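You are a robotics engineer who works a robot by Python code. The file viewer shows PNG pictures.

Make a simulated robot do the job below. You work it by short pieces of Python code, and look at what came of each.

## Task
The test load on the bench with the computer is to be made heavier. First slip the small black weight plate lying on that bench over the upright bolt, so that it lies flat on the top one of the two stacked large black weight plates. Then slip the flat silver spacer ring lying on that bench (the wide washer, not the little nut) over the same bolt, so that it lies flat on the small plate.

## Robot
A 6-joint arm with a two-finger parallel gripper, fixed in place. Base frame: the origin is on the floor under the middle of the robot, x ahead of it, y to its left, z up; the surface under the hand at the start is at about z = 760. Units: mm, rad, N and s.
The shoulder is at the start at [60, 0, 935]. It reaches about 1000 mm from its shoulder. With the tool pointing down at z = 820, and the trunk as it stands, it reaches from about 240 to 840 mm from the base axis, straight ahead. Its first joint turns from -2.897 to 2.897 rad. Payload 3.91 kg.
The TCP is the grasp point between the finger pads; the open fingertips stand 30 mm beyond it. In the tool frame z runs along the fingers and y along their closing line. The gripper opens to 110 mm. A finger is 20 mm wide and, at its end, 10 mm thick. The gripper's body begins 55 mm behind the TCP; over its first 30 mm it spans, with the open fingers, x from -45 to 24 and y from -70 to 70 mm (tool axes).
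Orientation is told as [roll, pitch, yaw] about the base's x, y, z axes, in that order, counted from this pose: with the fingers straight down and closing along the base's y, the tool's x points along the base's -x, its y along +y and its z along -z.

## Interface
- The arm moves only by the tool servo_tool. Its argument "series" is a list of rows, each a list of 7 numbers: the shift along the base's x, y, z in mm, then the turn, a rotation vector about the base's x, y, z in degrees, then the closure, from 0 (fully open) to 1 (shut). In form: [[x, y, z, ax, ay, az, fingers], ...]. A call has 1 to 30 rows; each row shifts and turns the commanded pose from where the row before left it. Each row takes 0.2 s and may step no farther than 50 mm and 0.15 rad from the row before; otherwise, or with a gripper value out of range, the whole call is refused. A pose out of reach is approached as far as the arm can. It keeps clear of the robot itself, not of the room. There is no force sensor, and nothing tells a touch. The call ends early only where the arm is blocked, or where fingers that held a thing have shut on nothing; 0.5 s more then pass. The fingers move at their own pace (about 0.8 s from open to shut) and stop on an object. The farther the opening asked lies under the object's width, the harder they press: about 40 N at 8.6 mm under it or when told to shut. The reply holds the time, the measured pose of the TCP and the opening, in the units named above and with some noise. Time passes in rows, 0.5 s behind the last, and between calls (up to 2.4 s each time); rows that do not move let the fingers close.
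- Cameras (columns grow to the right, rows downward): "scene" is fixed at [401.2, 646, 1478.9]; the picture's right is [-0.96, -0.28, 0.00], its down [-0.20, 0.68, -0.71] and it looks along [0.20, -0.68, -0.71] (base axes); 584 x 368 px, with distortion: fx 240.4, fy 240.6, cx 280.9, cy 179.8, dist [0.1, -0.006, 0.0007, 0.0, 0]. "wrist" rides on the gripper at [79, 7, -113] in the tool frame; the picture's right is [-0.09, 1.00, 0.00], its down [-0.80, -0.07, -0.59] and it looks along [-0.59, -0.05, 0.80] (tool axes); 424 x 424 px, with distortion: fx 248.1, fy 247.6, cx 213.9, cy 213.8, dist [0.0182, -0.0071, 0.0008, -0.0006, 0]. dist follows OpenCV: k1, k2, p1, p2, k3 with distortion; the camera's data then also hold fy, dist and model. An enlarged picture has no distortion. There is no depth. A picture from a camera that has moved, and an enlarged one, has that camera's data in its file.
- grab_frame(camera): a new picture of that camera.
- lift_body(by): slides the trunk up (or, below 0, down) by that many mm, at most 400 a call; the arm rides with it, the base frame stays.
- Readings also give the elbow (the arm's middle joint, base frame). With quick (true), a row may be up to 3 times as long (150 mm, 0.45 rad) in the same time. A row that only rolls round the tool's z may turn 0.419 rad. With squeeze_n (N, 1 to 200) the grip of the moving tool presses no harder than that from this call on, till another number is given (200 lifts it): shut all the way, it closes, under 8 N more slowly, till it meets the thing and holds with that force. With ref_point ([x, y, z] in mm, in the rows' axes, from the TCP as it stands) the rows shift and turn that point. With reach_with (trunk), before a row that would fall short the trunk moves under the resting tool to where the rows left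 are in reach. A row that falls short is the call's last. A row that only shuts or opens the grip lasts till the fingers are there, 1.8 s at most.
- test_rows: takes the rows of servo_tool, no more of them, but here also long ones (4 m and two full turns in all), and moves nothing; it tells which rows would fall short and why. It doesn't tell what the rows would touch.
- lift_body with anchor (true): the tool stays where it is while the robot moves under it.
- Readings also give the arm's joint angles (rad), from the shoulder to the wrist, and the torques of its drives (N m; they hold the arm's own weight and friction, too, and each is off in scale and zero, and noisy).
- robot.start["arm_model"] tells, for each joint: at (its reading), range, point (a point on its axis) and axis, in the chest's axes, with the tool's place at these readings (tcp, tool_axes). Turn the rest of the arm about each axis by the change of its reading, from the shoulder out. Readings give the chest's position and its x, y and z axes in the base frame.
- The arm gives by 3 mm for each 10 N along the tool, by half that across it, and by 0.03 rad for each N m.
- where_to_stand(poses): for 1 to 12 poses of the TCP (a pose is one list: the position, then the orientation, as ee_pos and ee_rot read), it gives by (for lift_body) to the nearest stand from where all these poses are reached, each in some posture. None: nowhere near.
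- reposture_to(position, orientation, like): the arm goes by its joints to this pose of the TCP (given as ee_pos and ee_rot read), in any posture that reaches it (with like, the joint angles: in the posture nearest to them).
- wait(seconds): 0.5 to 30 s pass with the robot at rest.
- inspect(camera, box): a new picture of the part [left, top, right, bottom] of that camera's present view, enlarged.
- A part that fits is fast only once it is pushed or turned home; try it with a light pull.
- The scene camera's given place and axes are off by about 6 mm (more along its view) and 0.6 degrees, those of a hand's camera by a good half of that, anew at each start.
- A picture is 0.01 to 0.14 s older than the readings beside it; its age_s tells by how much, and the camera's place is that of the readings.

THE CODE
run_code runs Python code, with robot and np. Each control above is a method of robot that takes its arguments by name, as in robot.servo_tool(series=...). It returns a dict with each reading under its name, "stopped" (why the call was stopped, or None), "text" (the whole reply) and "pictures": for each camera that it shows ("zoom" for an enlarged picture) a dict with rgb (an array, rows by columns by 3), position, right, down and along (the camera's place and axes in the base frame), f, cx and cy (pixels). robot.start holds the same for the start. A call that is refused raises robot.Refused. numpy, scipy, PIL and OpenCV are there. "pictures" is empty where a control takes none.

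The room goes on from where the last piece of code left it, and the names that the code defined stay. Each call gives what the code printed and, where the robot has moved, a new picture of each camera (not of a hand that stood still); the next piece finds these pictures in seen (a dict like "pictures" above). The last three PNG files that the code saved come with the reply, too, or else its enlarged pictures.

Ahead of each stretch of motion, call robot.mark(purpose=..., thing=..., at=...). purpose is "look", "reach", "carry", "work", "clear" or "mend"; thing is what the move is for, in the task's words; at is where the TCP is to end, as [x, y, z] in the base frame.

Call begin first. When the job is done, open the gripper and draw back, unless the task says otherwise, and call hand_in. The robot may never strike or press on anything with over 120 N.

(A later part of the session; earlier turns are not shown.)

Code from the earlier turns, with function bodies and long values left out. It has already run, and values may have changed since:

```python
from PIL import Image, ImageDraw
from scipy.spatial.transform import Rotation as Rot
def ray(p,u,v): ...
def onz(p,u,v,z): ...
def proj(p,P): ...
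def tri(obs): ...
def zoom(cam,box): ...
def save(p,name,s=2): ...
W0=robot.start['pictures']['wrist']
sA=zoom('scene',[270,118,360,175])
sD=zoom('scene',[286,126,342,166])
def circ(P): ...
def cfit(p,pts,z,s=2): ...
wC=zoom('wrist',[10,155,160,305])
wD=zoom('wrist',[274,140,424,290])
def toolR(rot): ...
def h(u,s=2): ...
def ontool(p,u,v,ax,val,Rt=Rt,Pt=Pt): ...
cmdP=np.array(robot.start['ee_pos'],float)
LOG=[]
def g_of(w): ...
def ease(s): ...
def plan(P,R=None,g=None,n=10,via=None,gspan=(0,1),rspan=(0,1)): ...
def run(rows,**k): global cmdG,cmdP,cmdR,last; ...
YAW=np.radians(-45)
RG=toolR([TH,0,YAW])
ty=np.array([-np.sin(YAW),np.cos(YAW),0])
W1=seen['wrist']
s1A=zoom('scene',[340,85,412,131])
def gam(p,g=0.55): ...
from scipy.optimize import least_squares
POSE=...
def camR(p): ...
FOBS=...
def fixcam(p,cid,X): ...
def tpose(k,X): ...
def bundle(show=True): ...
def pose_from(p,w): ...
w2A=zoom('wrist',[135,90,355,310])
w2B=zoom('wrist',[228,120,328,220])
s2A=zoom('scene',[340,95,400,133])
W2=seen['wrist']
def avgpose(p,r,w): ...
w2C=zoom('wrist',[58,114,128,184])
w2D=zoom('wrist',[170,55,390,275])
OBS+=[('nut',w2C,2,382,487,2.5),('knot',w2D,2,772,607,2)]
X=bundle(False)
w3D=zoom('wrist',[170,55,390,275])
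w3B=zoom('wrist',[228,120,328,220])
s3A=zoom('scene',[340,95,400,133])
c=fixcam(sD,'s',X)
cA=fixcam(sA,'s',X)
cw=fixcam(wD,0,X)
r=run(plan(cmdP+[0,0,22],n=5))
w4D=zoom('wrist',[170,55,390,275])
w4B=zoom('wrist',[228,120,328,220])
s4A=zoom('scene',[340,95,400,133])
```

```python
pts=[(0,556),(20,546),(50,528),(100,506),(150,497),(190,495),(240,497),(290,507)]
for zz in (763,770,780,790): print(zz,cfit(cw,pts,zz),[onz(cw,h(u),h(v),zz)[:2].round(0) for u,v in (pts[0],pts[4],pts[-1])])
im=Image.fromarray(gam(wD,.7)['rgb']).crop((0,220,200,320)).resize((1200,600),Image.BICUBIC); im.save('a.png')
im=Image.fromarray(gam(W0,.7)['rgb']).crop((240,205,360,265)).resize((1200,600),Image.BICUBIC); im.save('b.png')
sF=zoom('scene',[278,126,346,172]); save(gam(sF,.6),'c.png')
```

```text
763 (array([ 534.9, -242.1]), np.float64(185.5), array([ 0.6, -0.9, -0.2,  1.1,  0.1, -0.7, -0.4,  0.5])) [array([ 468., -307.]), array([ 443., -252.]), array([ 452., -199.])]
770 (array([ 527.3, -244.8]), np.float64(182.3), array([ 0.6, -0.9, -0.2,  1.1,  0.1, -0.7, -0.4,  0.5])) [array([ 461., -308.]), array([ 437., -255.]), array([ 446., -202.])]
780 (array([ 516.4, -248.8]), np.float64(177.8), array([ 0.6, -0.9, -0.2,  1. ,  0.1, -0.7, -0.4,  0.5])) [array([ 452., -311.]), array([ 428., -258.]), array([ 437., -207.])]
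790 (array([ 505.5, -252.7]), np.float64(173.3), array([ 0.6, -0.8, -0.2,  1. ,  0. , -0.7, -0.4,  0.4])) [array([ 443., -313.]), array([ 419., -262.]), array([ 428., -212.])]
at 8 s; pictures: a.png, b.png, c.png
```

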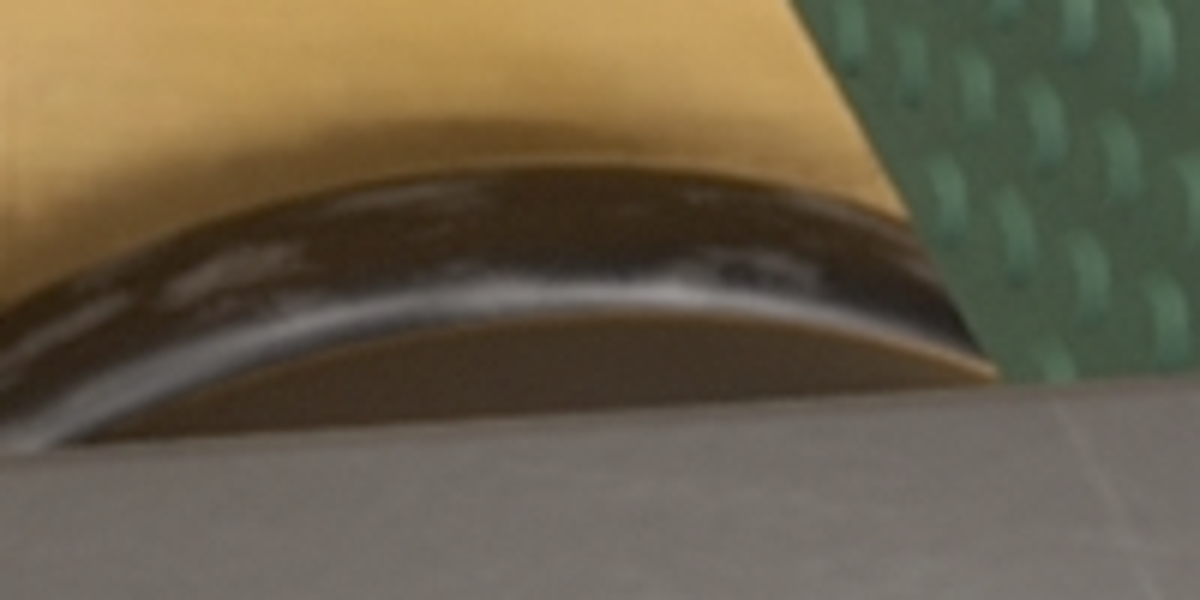

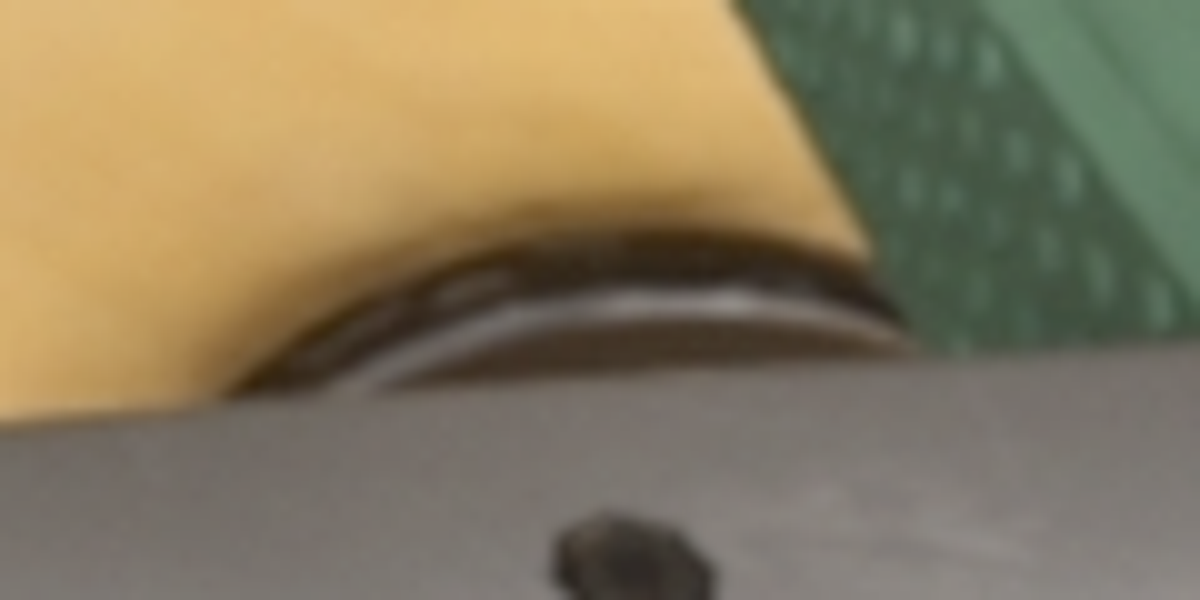

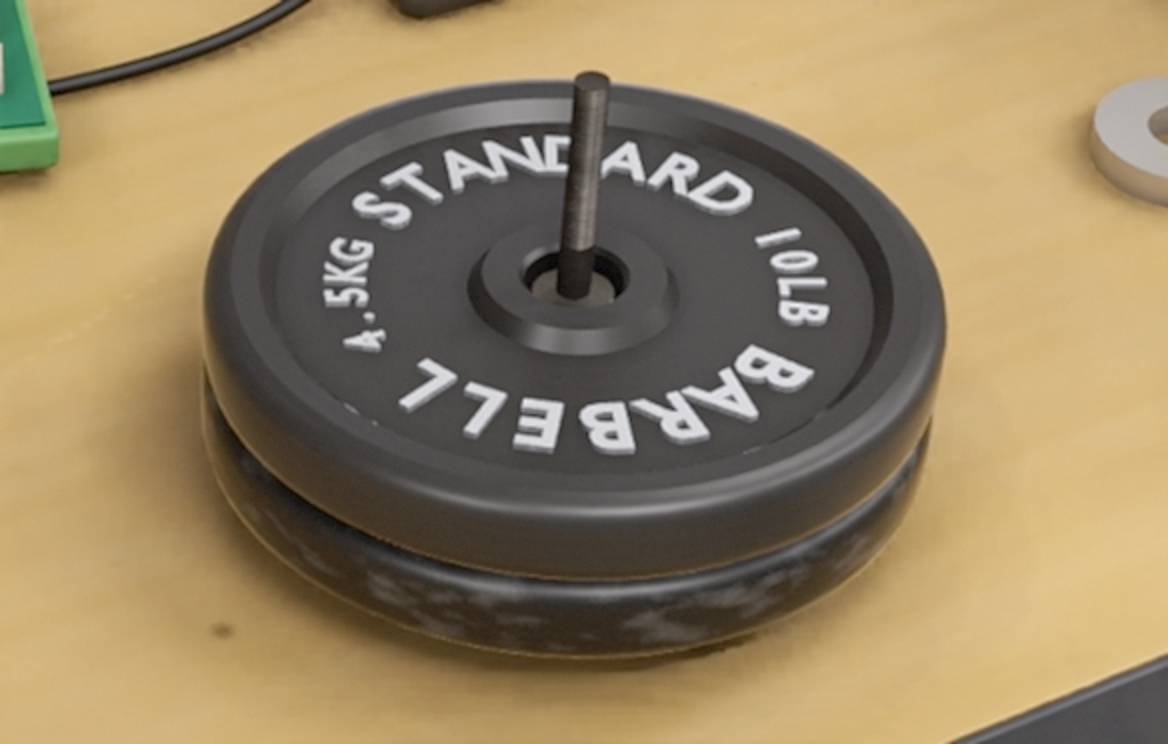

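```python
bolt=np.array([534,-250,893.]); tn=np.array([.7071,-.7071,0])
T=bolt-ty*138+tn*35; T[2]=950
POSE[99]=(T+[0,0,1],RG,54.5); cc=fixcam(W1,99,X); del POSE[99]
print(proj(cc,[bolt,bolt-[0,0,65]]))
rows=plan(T,n=16,via=[cmdP+[10,15,90],T-[70,120,0]]); print(np.round(np.cumsum(np.array(rows)[:,:3],0)+cmdP))
print(robot.test_rows(series=rows)['text'])
robot.mark(purpose='carry',thing='small black weight plate',at=[501,-283,865])
r=run(rows)
w5D=zoom('wrist',[170,55,390,275]); w5A=zoom('wrist',[284,30,424,170]); s5A=zoom('scene',[280,95,380,160])
save(w5D,'a.png');save(gam(w5A,.7),'b.png');save(gam(s5A,.7),'c.png')
POSE[5]=avgpose(w5D,r,r['grip_width']); print(POSE[5][0])
```

```text
[[403.28946937  89.75145099]
 [350.04463846  76.83010831]]
[[ 275. -619.  819.]
 [ 277. -616.  830.]
 [ 282. -610.  845.]
 [ 291. -599.  864.]
 [ 304. -584.  882.]
 [ 321. -565.  898.]
 [ 340. -542.  913.]
 [ 359. -518.  924.]
 [ 379. -492.  933.]
 [ 398. -467.  940.]
 [ 416. -442.  945.]
 [ 431. -420.  948.]
 [ 444. -401.  949.]
 [ 453. -386.  950.]
 [ 459. -376.  950.]
 [ 461. -372.  950.]]
every row is in reach
time_s: 11.3
ee_pos: [461.4, -372.6, 951.6]
ee_rot: [0.123, -0.001, -0.784]
grip_width: 54.5
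joint angles: [0.675, 0.628, 0.0, 1.225, 0.127, 1.274, 0.073]
joint torques: [-0.04, -23.71, -0.48, -13.7, -0.95, -0.13, 0.15]
elbow: [225.4, -131.7, 1312.9]
joints allow a turn about the tool's z of: [2.793, -2.967]
trunk travel left (down, up): [-350.0, 190.0]
chest position: [1.0, -1.8, 936.0]
chest axes: [[1.0, 0.0, -0.0015], [0.0, 1.0, 0.0016], [0.0015, -0.0016, 1.0]]
stopped None cmd [ 461.2 -372.3  950. ] [ 0.122  0.    -0.785]
[ 461.49032718 -373.0214319   951.69513959]
at 11 s; pictures: scene, wrist, a.png, b.png, c.png
```

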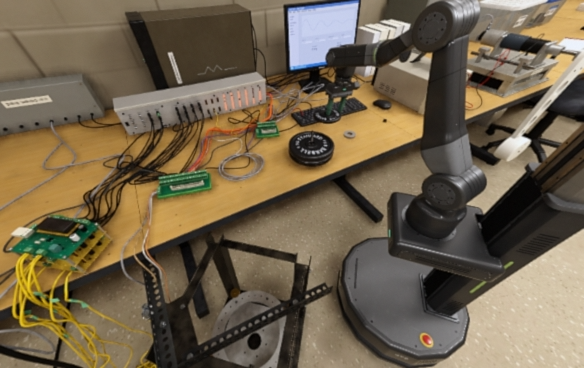

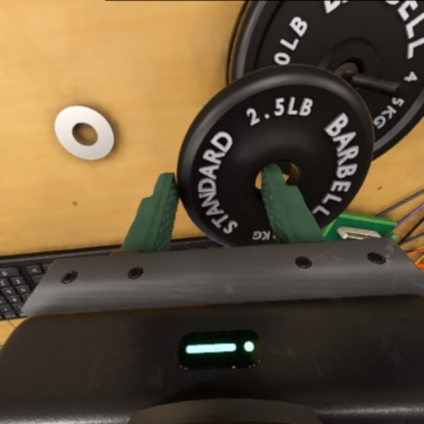

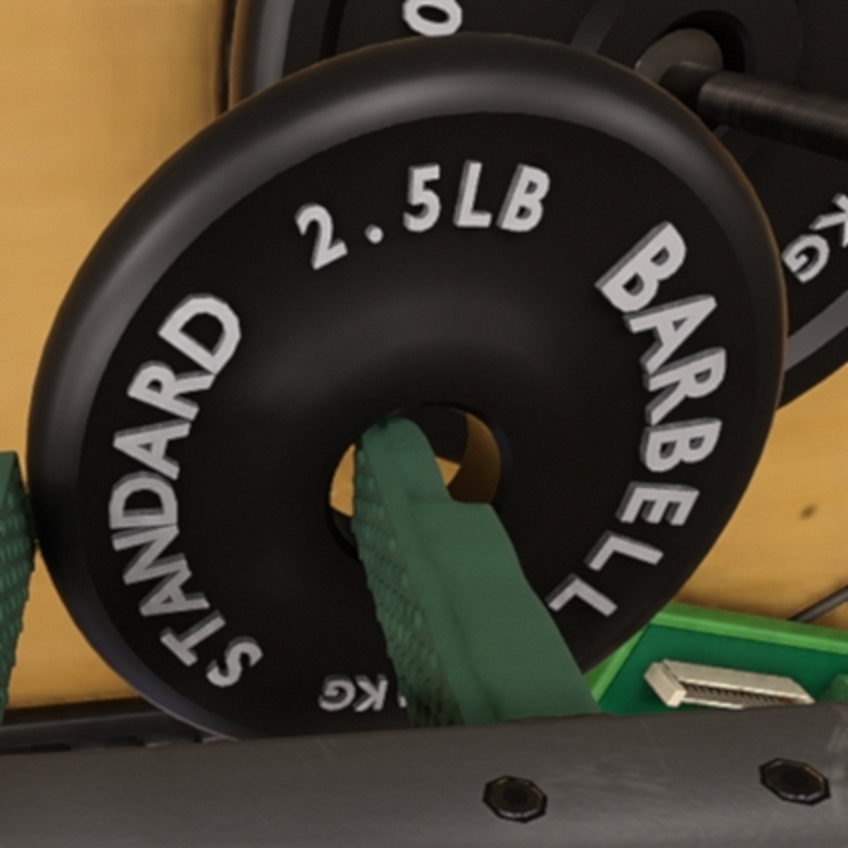

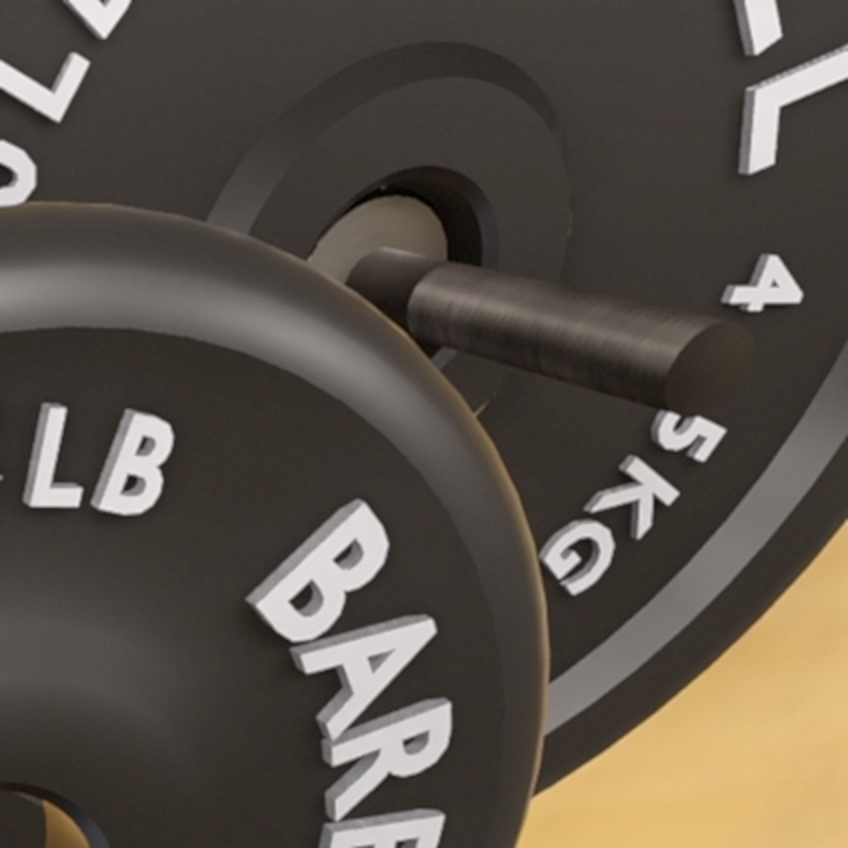

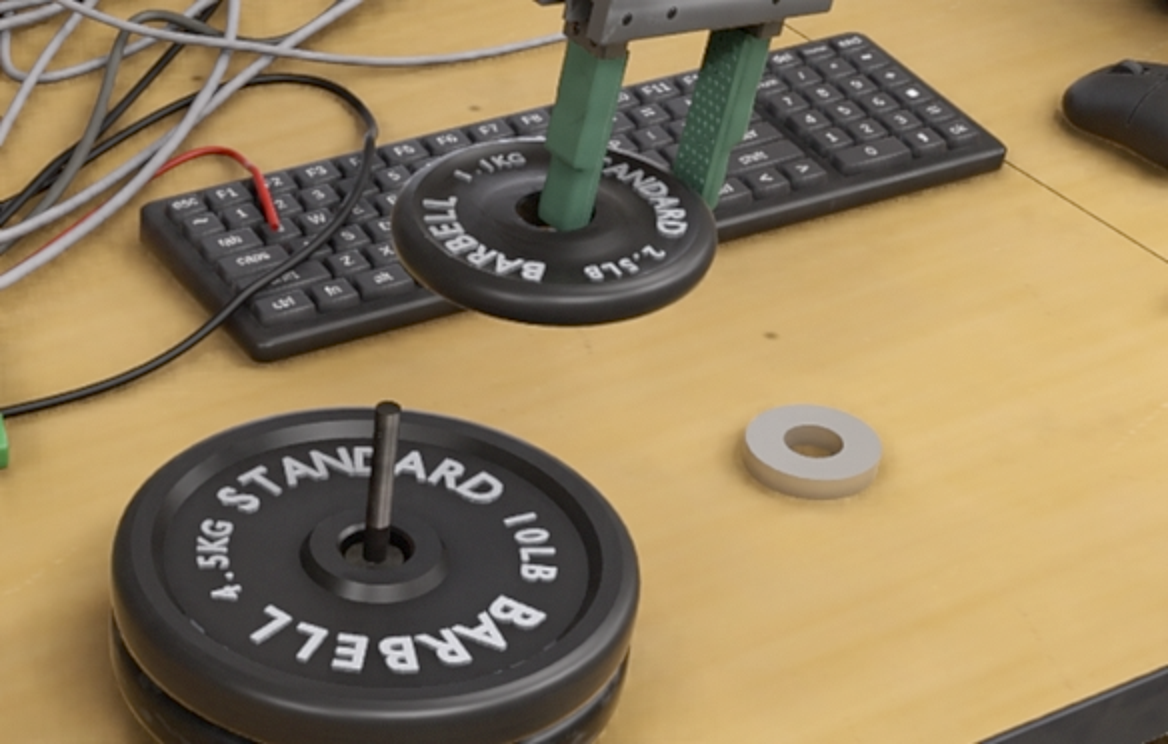

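```python
w5B=zoom('wrist',[354,55,424,125]); w5C=zoom('wrist',[25,95,145,215]); s5B=zoom('scene',[300,90,364,135])
save(gam(w5B,.6),'a.png');save(w5C,'b.png');save(gam(s5B,.6),'c.png')
```

```text
at 11 s; pictures: a.png, b.png, c.png
```

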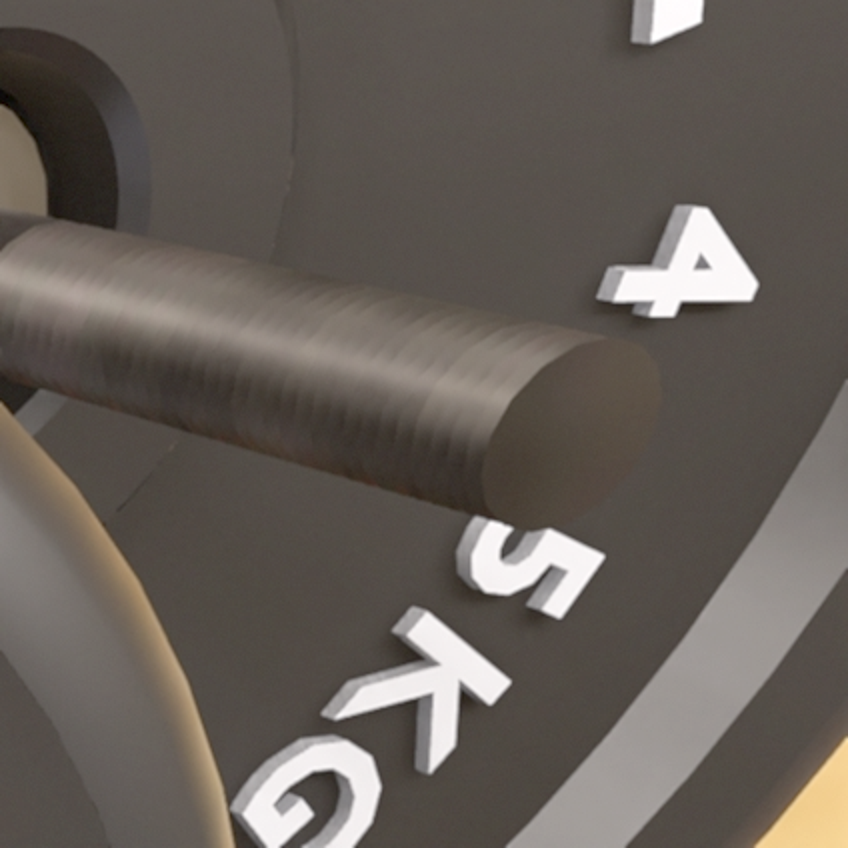

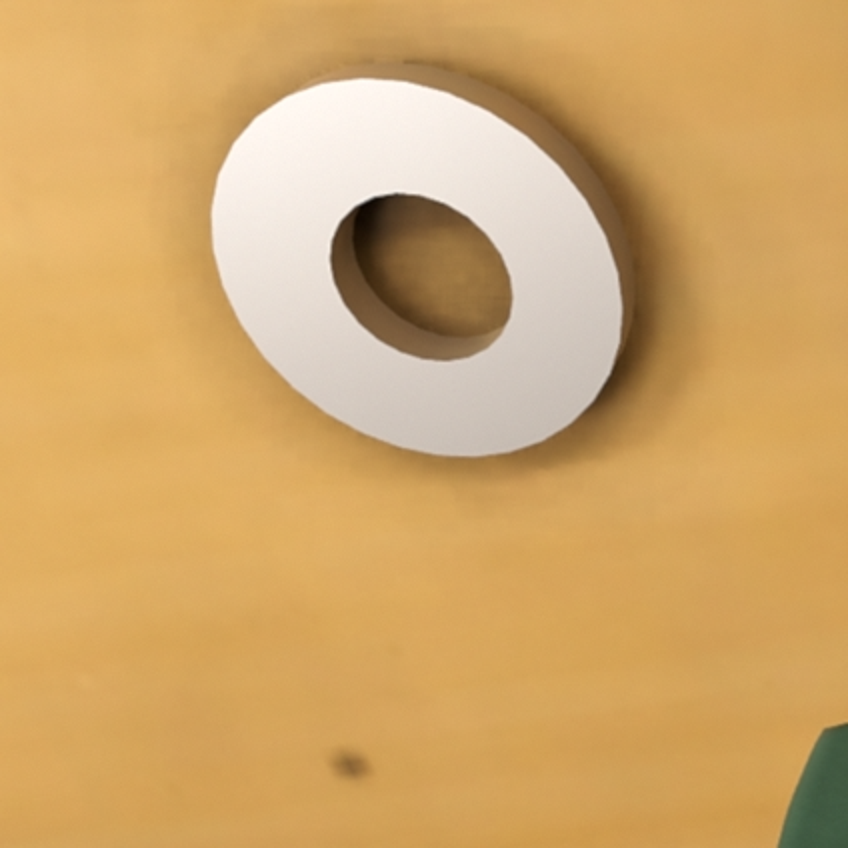

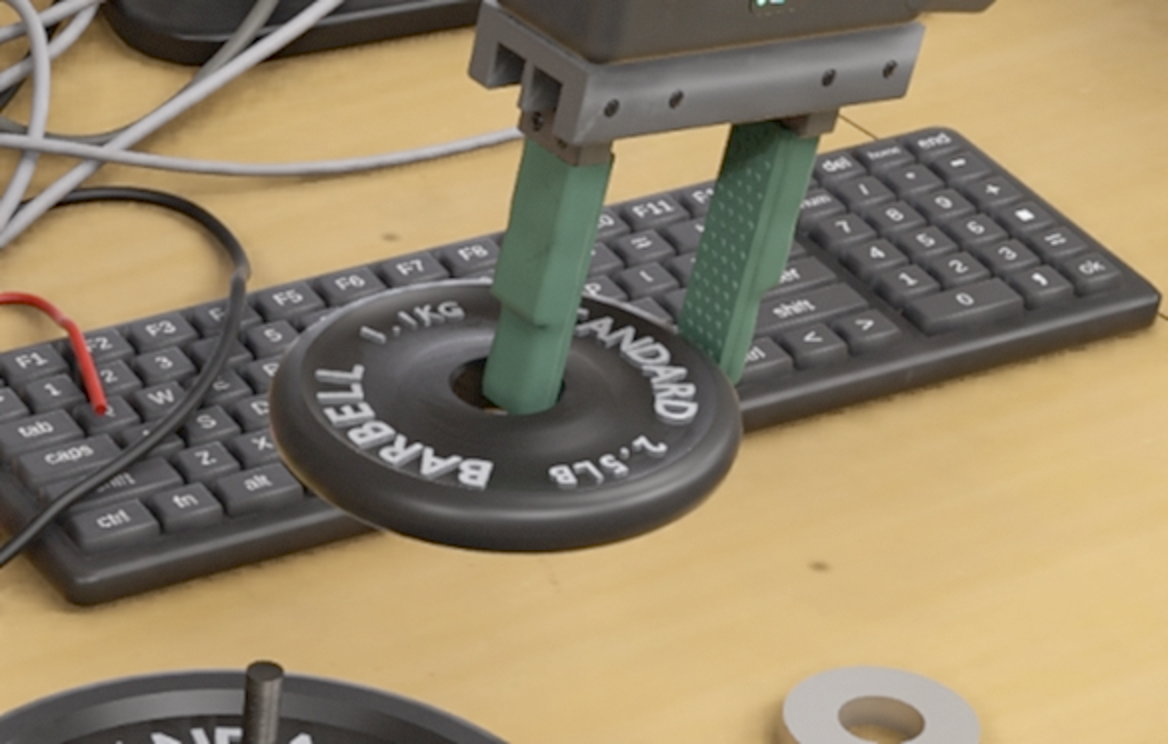

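```python
OBS+=[('bolt',w5B,5,573,432,3),('bolt',sD,'s',554,93,1.5),('bolt',sF,'s',592,81,1.5),('bolt',s5B,'s',264,671,1.5),('washer',w5C,5,422.5,278,2),('knot',w5C,5,350,765,2),
('four',w5B,5,700,262,3),('four',sF,'s',365,340,2.5)]
TOBS=[('sc1',w5D,5,5,792,780,2),('sc2',w5D,5,5,514,797,2),('sc1',wD,0,0,578,665,2),('sc2',wD,0,0,169,690,2),('sc3',wC,0,0,704,665,2),('sc4',wC,0,0,334,688,2),
('sc1',s5B,'s',5,612,107,1.5),('sc2',s5B,'s',5,676,99,1.5),('sc3',s5B,'s',5,828,77,1.5),('sc4',s5B,'s',5,890,69,1.5),
('sc1',s1A,'s',1,612,175,1.5),('sc2',s1A,'s',1,660,167,1.5),('sc3',s1A,'s',1,774,150,1.5),('sc4',s1A,'s',1,820,143,1.5),
('sc1',s2A,'s',2,657,258,1.5),('sc2',s2A,'s',2,714,247,1.5),('sc3',s2A,'s',2,849,222,1.5),('sc4',s2A,'s',2,902,213,1.5)]
def bundle(show=True):
    names=sorted({o[0] for o in OBS}); tn_=sorted({o[0] for o in TOBS})
    keys=[('wt',3,3.),('wr',3,.006),('st',3,7.),('sr',3,.01),('fin',3,.7)]+[(('p',k),6,np.array([.45]*3+[.0015]*3)) for k in POSE]
    x0=[np.zeros(n) for _,n,_ in keys]
    for nm in names: x0.append(tri([(o[1],h(o[3]),h(o[4])) for o in OBS if o[0]==nm])[0])
    for nm in tn_: x0.append(np.array([22,0,-60.]))
    def un(x):
        X={};i=0
        for k,n,_ in keys: X[k]=x[i:i+n];i+=n
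        for nm in names+tn_: X[nm]=x[i:i+3];i+=3
        return X
    def res(x):
        X=un(x);r=[]
        for nm,p,c,u,v,s in OBS: r+=list((proj(fixcam(p,c,X),X[nm])[0]-[h(u),h(v)])*2/s)
        for (fx,sg),p,c,k,u,v,s in FOBS:
            P,R=tpose(k,X);f=X['fin'];Q=P+R@np.array([fx+np.sign(fx)*f[0]*.5,sg*(POSE[k][2]/2+f[1]*.6),29.5+f[2]])
            r+=list((proj(fixcam(p,c,X),Q)[0]-[h(u),h(v)])*2/s)
        for nm,p,c,k,u,v,s in TOBS:
            P,R=tpose(k,X); r+=list((proj(fixcam(p,c,X),P+R@X[nm])[0]-[h(u),h(v)])*2/s)
        r.append((X['knot'][2]-X['knot2'][2])/.3)
        for k,n,s in keys: r+=list(X[k]/s)
        return np.array(r)
    s=least_squares(res,np.concatenate(x0),x_scale='jac');X=un(s.x);E=un(np.sqrt(np.diag(np.linalg.inv(s.jac.T@s.jac))))
    if show:
        for k in X: print(k,X[k].round(4 if k in('wr','sr') or isinstance(k,tuple) else 1),'+-',E[k].round(3 if k in('wr','sr') else 1))
        print('max res',np.abs(s.fun).max().round(1),np.abs(s.fun).argmax())
    return X
np.set_printoptions(suppress=True,linewidth=150)
X=bundle()
c=fixcam(sD,'s',X); cw=fixcam(w5A,5,X)
for zz in (820,822,824,826,828):
    print(zz,cfit(c,[(472,315),(599,320),(537,280),(534,355)],zz)[:2],cfit(cw,[(432,166),(497,240),(370,186),(330,225),(480,188)],zz)[:2],cfit(cw,[(455,77),(570,210),(330,130),(250,230),(540,115)],zz)[:2])
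print('bolt dia',cfit(fixcam(w5B,5,X),[(484,470),(662,390),(612,337),(535,528),(530,380),(620,480)],X['bolt'][2]))
# hole in the hand
P5,R5=tpose(5,X); c=fixcam(w4B,5,X)
for dz in (18.5,19.5,20.5):
    q=cfit(c,[(220,560),(632,475),(475,333),(262,660),(590,380),(270,440),(602,580),(360,361)],P5[2]-dz); H=R5.T@(np.r_[q[0],P5[2]-dz]-P5); print(q,H.round(2),(q[0]-P5[:2])@ty[:2])
for uv in [(582,560),(500,550),(470,470),(435,400),(655,720),(735,840)]:
    q=ontool(c,*uv,0,9.5,R5,P5); print(q,'along ty',((R5@q)@ty).round(1))
```

```text
wt [ 1.  -2.5 -0.6] +- [0.5 0.4 1. ]
wr [0.0027 0.0002 0.0042] +- [0.002 0.002 0.002]
st [ 0.4 -0.   5.9] +- [2.6 3.6 2.8]
sr [-0.0021 -0.0127  0.0028] +- [0.002 0.002 0.002]
fin [-0.8  0.9  0.2] +- [0.3 0.4 0.7]
('p', 0) [-0.0544 -0.3063  0.0954 -0.0012  0.0005 -0.0002] +- [0.4 0.4 0.4 0.  0.  0. ]
('p', 1) [-0.4565 -0.1228 -0.198  -0.0002  0.0002  0.0002] +- [0.3 0.3 0.3 0.  0.  0. ]
('p', 2) [ 0.3687  0.3205  0.3754  0.0004 -0.0001 -0.0002] +- [0.3 0.3 0.3 0.  0.  0. ]
('p', 3) [-0.  0. -0.  0. -0. -0.] +- [0.4 0.4 0.4 0.  0.  0. ]
('p', 4) [ 0.  0. -0. -0. -0.  0.] +- [0.4 0.4 0.4 0.  0.  0. ]
('p', 5) [ 0.1405  0.1087 -0.2974  0.0004 -0.0012 -0.0001] +- [0.4 0.4 0.4 0.  0.  0. ]
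B [ 299.6 -553.   774.8] +- [0.6 0.4 1.1]
bolt [ 534.  -251.7  893.6] +- [0.8 0.7 1.2]
dot [ 267.9 -568.7  773.2] +- [0.6 0.4 1.4]
four [ 583.9 -211.2  826. ] +- [1.  0.9 1.4]
hole [ 301.5 -591.6  776.3] +- [0.6 0.5 1.3]
knot [ 400.2 -565.9  759.5] +- [0.6 0.5 1. ]
knot2 [ 149.1 -478.9  759.6] +- [0.8 1.1 1.1]
nut [ 205.3 -643.4  771.3] +- [0.5 0.5 1.1]
two [ 263.6 -577.1  776.4] +- [0.7 0.4 1.7]
washer [ 372.7 -463.5  770.6] +- [0.5 0.5 1.1]
sc1 [ 22.9  46.1 -63.3] +- [0.5 0.3 0.9]
sc2 [ 23.   25.5 -63.3] +- [0.5 0.3 0.9]
sc3 [ 23.  -24.8 -63.4] +- [0.7 0.5 1. ]
sc4 [ 22.8 -45.7 -63.3] +- [0.9 0.8 1.1]
max res 1.6 1
820 (array([ 535.5, -264.9]), np.float64(31.3)) (array([ 539.2, -248.5]), np.float64(31.0)) (array([ 539.7, -249. ]), np.float64(53.7))
822 (array([ 535.1, -262.2]), np.float64(31.2)) (array([ 538.1, -249.1]), np.float64(30.8)) (array([ 538.5, -249.6]), np.float64(53.3))
824 (array([ 534.7, -259.5]), np.float64(31.1)) (array([ 536.9, -249.7]), np.float64(30.5)) (array([ 537.3, -250.2]), np.float64(52.8))
826 (array([ 534.2, -256.7]), np.float64(31.0)) (array([ 535.8, -250.3]), np.float64(30.3)) (array([ 536.2, -250.8]), np.float64(52.4))
828 (array([ 533.8, -254. ]), np.float64(30.9)) (array([ 534.6, -250.9]), np.float64(30.0)) (array([ 535. , -251.4]), np.float64(51.9))
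bolt dia (array([ 534. , -251.7]), np.float64(9.8), array([ 0. ,  0.1,  0. ,  0. , -0.1, -0.1]))
(array([ 490.2, -344.8]), np.float64(31.0), array([ 0.2,  0. ,  0.1, -0. , -0.1, -0.3,  0. ,  0.1])) [-0.37 37.5  23.28] 40.08019116070574
(array([ 490.9, -345. ]), np.float64(31.2), array([ 0.2,  0. ,  0.1, -0. , -0.1, -0.3,  0. ,  0.1])) [-1.   37.73 24.32] 40.433744551299014
(array([ 491.6, -345.2]), np.float64(31.4), array([ 0.2,  0. ,  0.1, -0. , -0.1, -0.3,  0. ,  0.1])) [-1.64 37.96 25.36] 40.78729794189233
[ 9.5 42.   1.4] along ty 41.8
[ 9.5 37.4  3.4] along ty 37.5
[ 9.5 37.8 14.1] along ty 39.2
[ 9.5 37.7 24.8] along ty 40.4
[  9.5  41.4 -16.3] along ty 39.1
[  9.5  42.3 -27.4] along ty 38.6
at 11 s; pictures: none, as the robot has not moved
```

```python
bolt=X['bolt'].copy(); off=P5-cmdP; print(off)
RP=toolR([np.radians(9),0,YAW])
T=bolt-ty*47.8; T[2]=925.5; T=T-off
rows=plan(T,RP,n=12,via=[T+[0,0,28],T+[0,0,28],T+[0,0,25]],rspan=(0,.6)); print(np.round(np.cumsum(np.array(rows)[:,:3],0)+cmdP-T,1))
robot.mark(purpose='carry',thing='small black weight plate',at=[500,-286,864])
r=run(rows)
w6D=zoom('wrist',[170,55,390,275]); w6B=zoom('wrist',[245,142,315,212]); s6A=zoom('scene',[288,102,344,138])
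save(w6D,'a.png');save(gam(w6B,.5),'b.png');save(gam(s6A,.6),'c.png')
POSE[6]=avgpose(w6D,r,r['grip_width']); print(POSE[6][0],(bolt-POSE[6][0])@ty,(bolt-POSE[6][0])@tn)
```

```text
[ 0.46305621 -0.58353452  1.39774211]
[[-37.6 -85.3  25.9]
 [-35.  -79.5  26.1]
 [-31.1 -70.6  26.3]
 [-26.2 -59.5  26.6]
 [-20.7 -47.   26.8]
 [-14.8 -33.6  27. ]
 [ -8.9 -20.3  27. ]
 [ -3.4  -7.8  26. ]
 [ -0.2  -0.4  18.4]
 [ -0.   -0.    8.7]
 [ -0.   -0.    2.3]
 [  0.    0.    0. ]]
time_s: 14.2
ee_pos: [498.3, -285.2, 925.4]
ee_rot: [0.156, 0.0, -0.783]
grip_width: 54.5
joint angles: [0.511, 0.595, 0.0, 1.354, 0.164, 1.152, 0.209]
joint torques: [-0.4, -22.76, -0.38, -12.39, -0.84, -0.25, 0.11]
elbow: [237.6, -96.5, 1321.3]
joints allow a turn about the tool's z of: [2.793, -3.142]
trunk travel left (down, up): [-350.0, 190.0]
chest position: [1.1, -1.5, 936.0]
chest axes: [[1.0, 0.0, -0.0016], [0.0, 1.0, 0.0013], [0.0016, -0.0013, 1.0]]
stopped None cmd [ 499.7 -284.9  924.1] [ 0.157  0.    -0.785]
[ 498.969305   -284.21204768  925.47678928] 47.76768687754421 1.7460015710625532
at 14 s; pictures: scene, wrist, a.png, b.png, c.png
```

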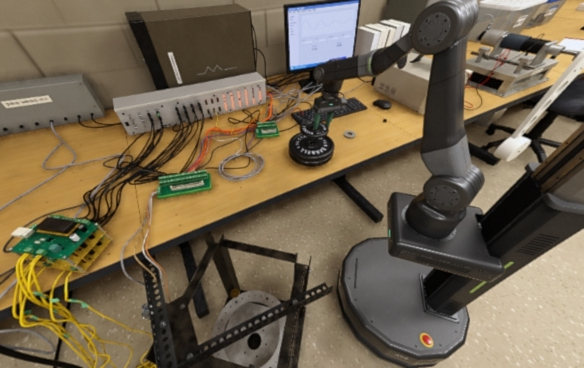

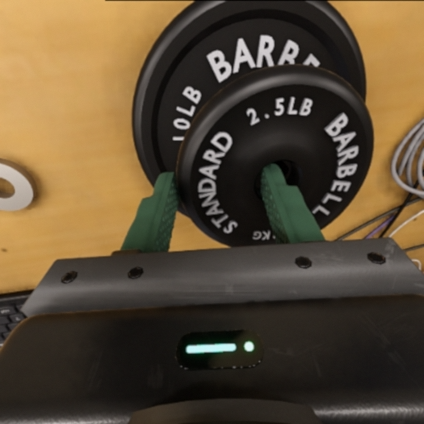

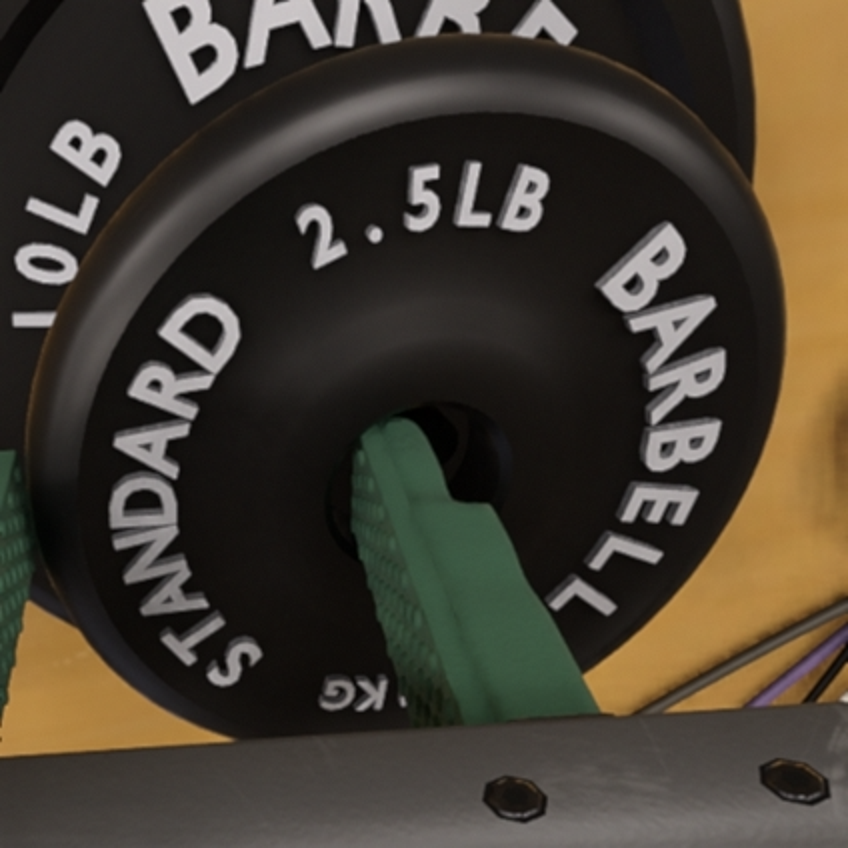

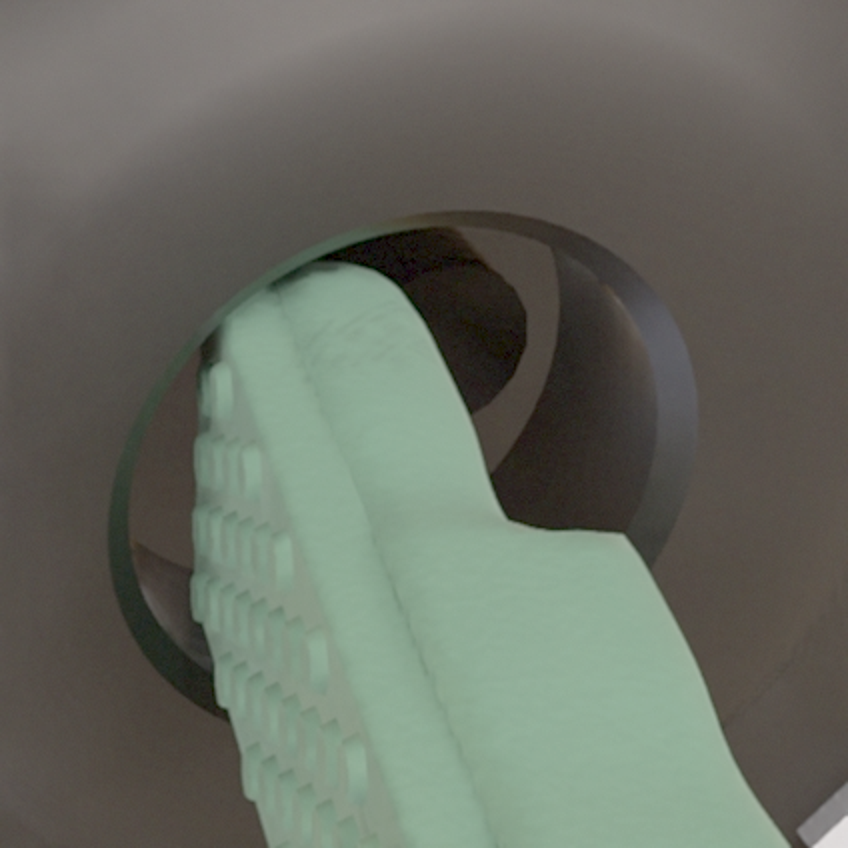

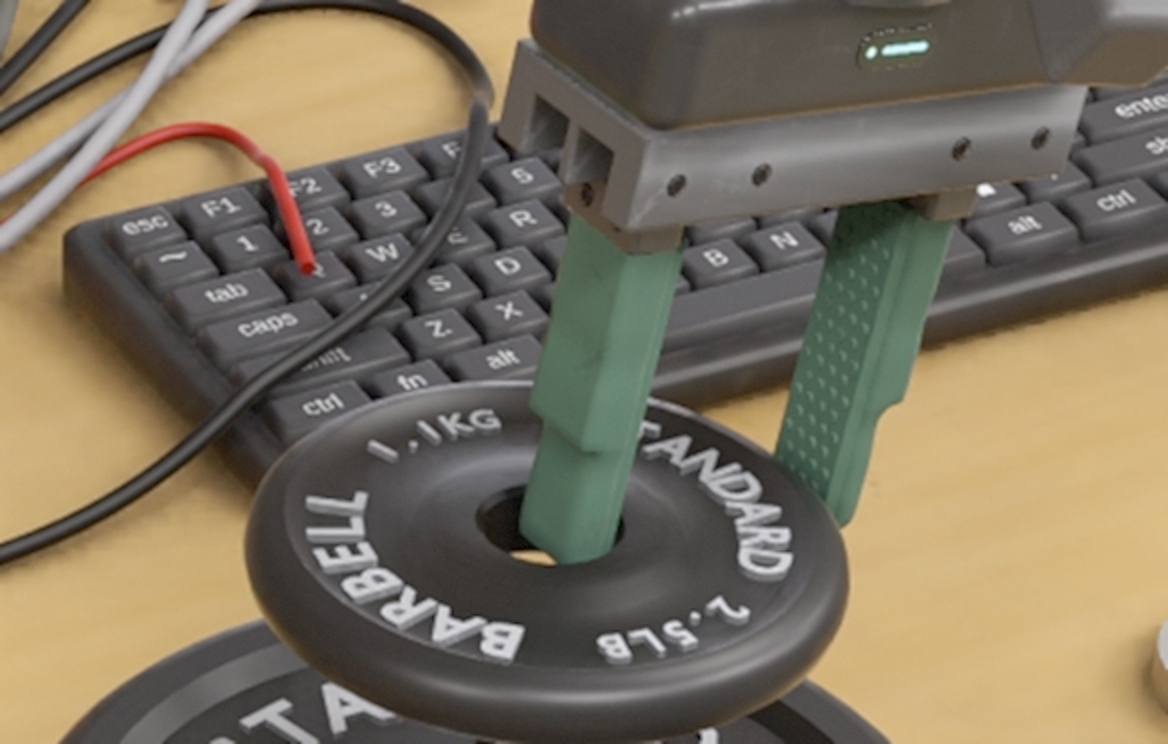

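```python
TOBS+=[('sc1',s6A,'s',6,677,185,1.5),('sc2',s6A,'s',6,762,174,1.5),('sc3',s6A,'s',6,961,148,1.5),('sc4',s6A,'s',6,1041,138,1.5)]
X=bundle(False); P6,R6=tpose(6,X); bolt=X['bolt'].copy(); print(P6,bolt,(bolt-P6)@ty,(bolt-P6)@tn)
c=fixcam(w6B,6,X)
bp=[(410,279),(445,263),(475,262),(505,278),(523,305),(526,345),(510,380),(475,411)]
for zz in (891.5,892.5,893.5,894.5):
    q=cfit(c,bp,zz); print(zz,q,((q[0]-P6[:2])@ty[:2]).round(1),((q[0]-P6[:2])@tn[:2]).round(1))
hb=[(553,248),(560,300),(553,355),(530,420),(493,472)]
for zz in (891.5,892.5,893.5):
    q=cfit(c,hb+[(135,545),(190,572)],zz); print('hole bottom',zz,q,((q[0]-P6[:2])@ty[:2]).round(1),((q[0]-P6[:2])@tn[:2]).round(1))
```

```text
[ 499.11637248 -284.3999983   925.81879709] [ 533.9228554  -251.34390586  892.95391674] 47.986087227121665 1.2377011109049065
891.5 (array([ 535.1, -250.6]), np.float64(10.2), array([-0.1,  0.1,  0.1, -0.1, -0.1,  0. ,  0.1, -0. ])) 49.3 1.5
892.5 (array([ 534.4, -250.6]), np.float64(10.2), array([-0.1,  0.1,  0.1, -0.1, -0.1,  0. ,  0.1, -0. ])) 48.8 1.0
893.5 (array([ 533.7, -250.5]), np.float64(10.1), array([-0.1,  0.1,  0.1, -0.1, -0.1,  0. ,  0.1, -0. ])) 48.4 0.5
894.5 (array([ 533. , -250.4]), np.float64(10.0), array([-0.1,  0.1,  0.1, -0.1, -0.1,  0. ,  0.1, -0. ])) 48.0 -0.1
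hole bottom 891.5 (array([ 529.7, -255.8]), np.float64(28.8), array([ 0. , -0. , -0.1,  0.1, -0. ,  0. , -0.1])) 41.8 1.4
hole bottom 892.5 (array([ 529. , -255.6]), np.float64(28.7), array([ 0. , -0. , -0.1,  0.1, -0. ,  0. , -0.1])) 41.5 0.8
hole bottom 893.5 (array([ 528.4, -255.5]), np.float64(28.5), array([ 0. , -0. , -0.1,  0.1, -0. ,  0. , -0.1])) 41.1 0.3
at 14 s; pictures: none, as the robot has not moved
```

```python
r=run(plan(cmdP+[0,0,-27],n=8))
w7D=zoom('wrist',[170,55,390,275]); w7B=zoom('wrist',[250,142,330,222]); s7A=zoom('scene',[288,107,344,143])
save(w7D,'a.png');save(gam(w7B,.5),'b.png');save(gam(s7A,.6),'c.png')
POSE[7]=avgpose(w7D,r,r['grip_width']); print(POSE[7][0],(bolt-POSE[7][0])@ty,(bolt-POSE[7][0])@tn)
```

```text
time_s: 15.9
ee_pos: [499.2, -285.4, 898.6]
ee_rot: [0.156, 0.0, -0.783]
grip_width: 54.5
joint angles: [0.51, 0.63, 0.0, 1.386, 0.169, 1.087, 0.199]
joint torques: [-1.4, -22.21, -0.48, -12.29, -0.73, -0.38, 0.12]
elbow: [245.8, -105.7, 1314.5]
joints allow a turn about the tool's z of: [2.793, -3.142]
trunk travel left (down, up): [-350.0, 190.0]
chest position: [1.1, -1.5, 936.0]
chest axes: [[1.0, 0.0, -0.0016], [0.0, 1.0, 0.0013], [0.0016, -0.0013, 1.0]]
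stopped None cmd [ 499.7 -284.9  897.1] [ 0.157  0.    -0.785]
[ 499.08258345 -284.39356065  898.64771154] 48.00542756832338 1.2661453995071783
at 16 s; pictures: scene, wrist, a.png, b.png, c.png
```

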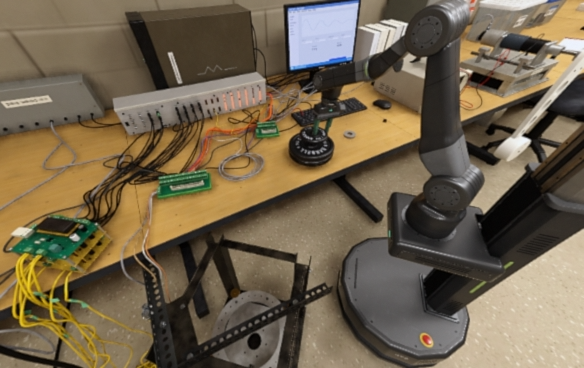

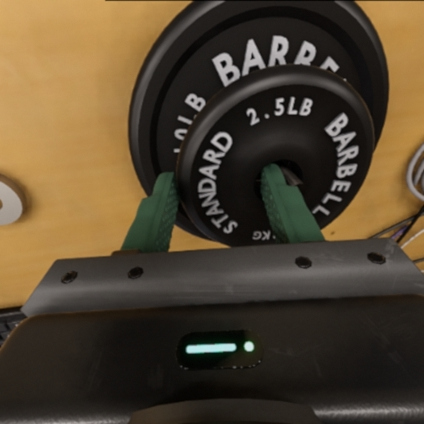

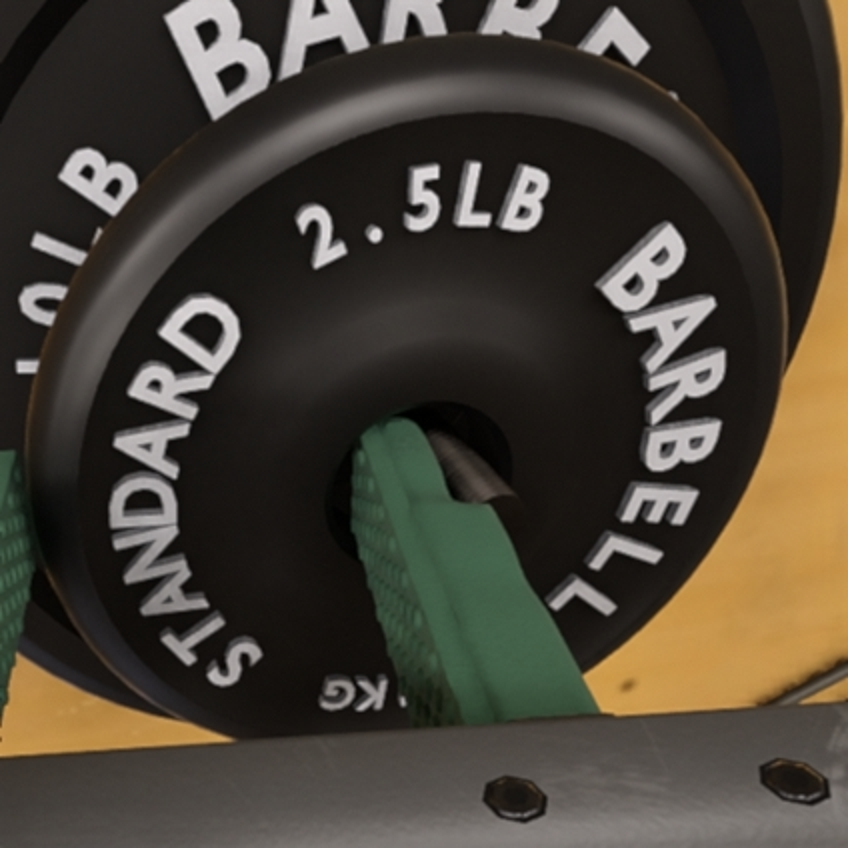

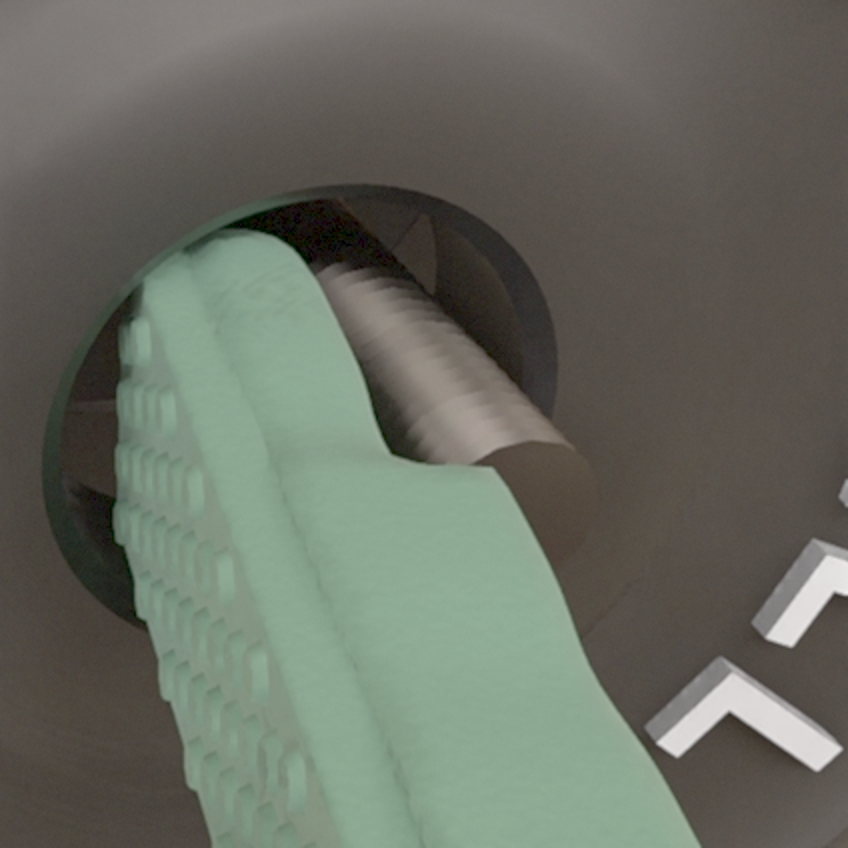

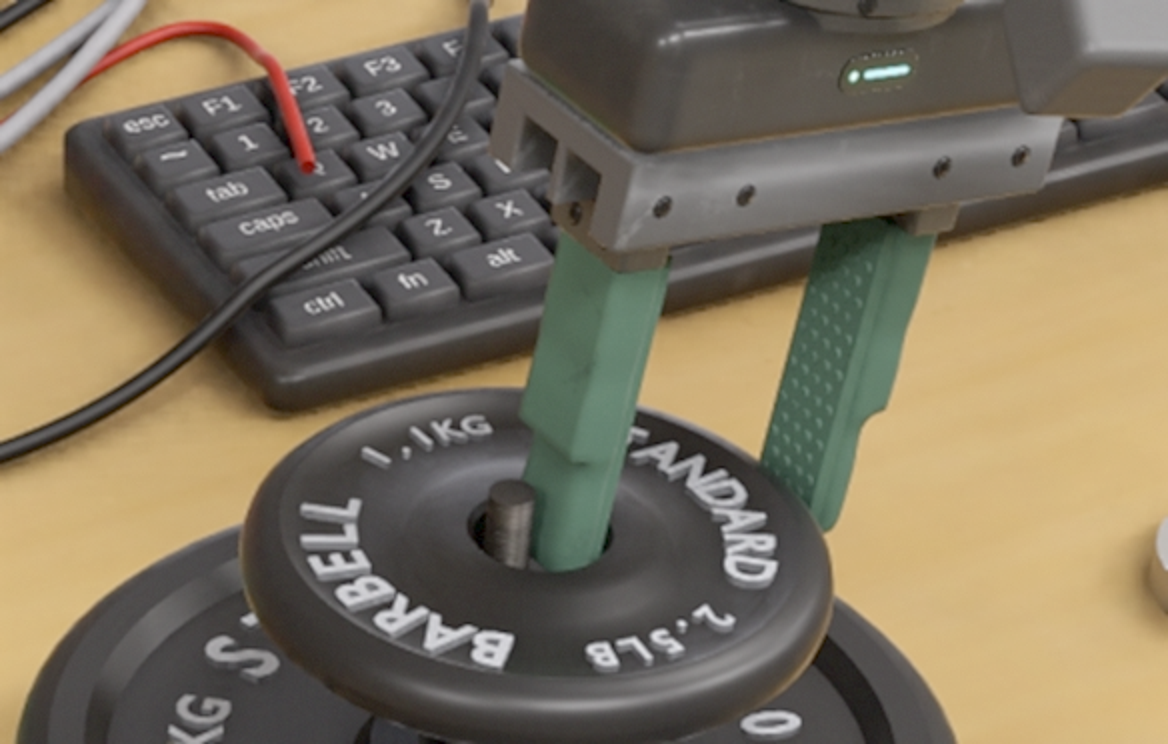

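```python
P7,R7=tpose(7,X); c=fixcam(w7B,7,X)
q=cfit(c,[(475,463),(500,448),(535,440),(570,446),(595,480),(590,530),(560,568)],893); print(q,((q[0]-P7[:2])@ty[:2]).round(1),((q[0]-P7[:2])@tn[:2]).round(1))
r=run(plan(cmdP+[0,0,-20],n=6))
w8D=zoom('wrist',[170,55,390,275]); w8B=zoom('wrist',[130,0,424,294]); s8A=zoom('scene',[280,116,348,160])
save(w8D,'a.png');save(gam(w8B,.7),'b.png');save(gam(s8A,.6),'c.png')
POSE[8]=avgpose(w8D,r,r['grip_width']); print(POSE[8][0],(bolt-POSE[8][0])@ty,(bolt-POSE[8][0])@tn)
```

```text
(array([ 534.3, -250.7]), np.float64(9.9), array([-0.1,  0. ,  0. ,  0.1, -0.1, -0. ,  0. ])) 48.7 1.1
time_s: 17.6
ee_pos: [499.8, -285.2, 878.6]
ee_rot: [0.156, 0.0, -0.783]
grip_width: 54.5
joint angles: [0.511, 0.658, 0.0, 1.405, 0.173, 1.042, 0.188]
joint torques: [0.07, -23.17, -0.32, -11.91, -0.75, -0.4, 0.1]
elbow: [256.4, -107.2, 1307.8]
joints allow a turn about the tool's z of: [2.793, -3.142]
trunk travel left (down, up): [-350.0, 190.0]
chest position: [1.2, -1.5, 936.0]
chest axes: [[1.0, 0.0, -0.0017], [0.0, 1.0, 0.0013], [0.0017, -0.0013, 1.0]]
stopped None cmd [ 499.7 -284.9  877.1] [ 0.157  0.    -0.785]
[ 499.49411374 -285.34185517  878.46886469] 48.384977200928724 0.30461327827896295
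at 18 s; pictures: scene, wrist, a.png, b.png, c.png
```

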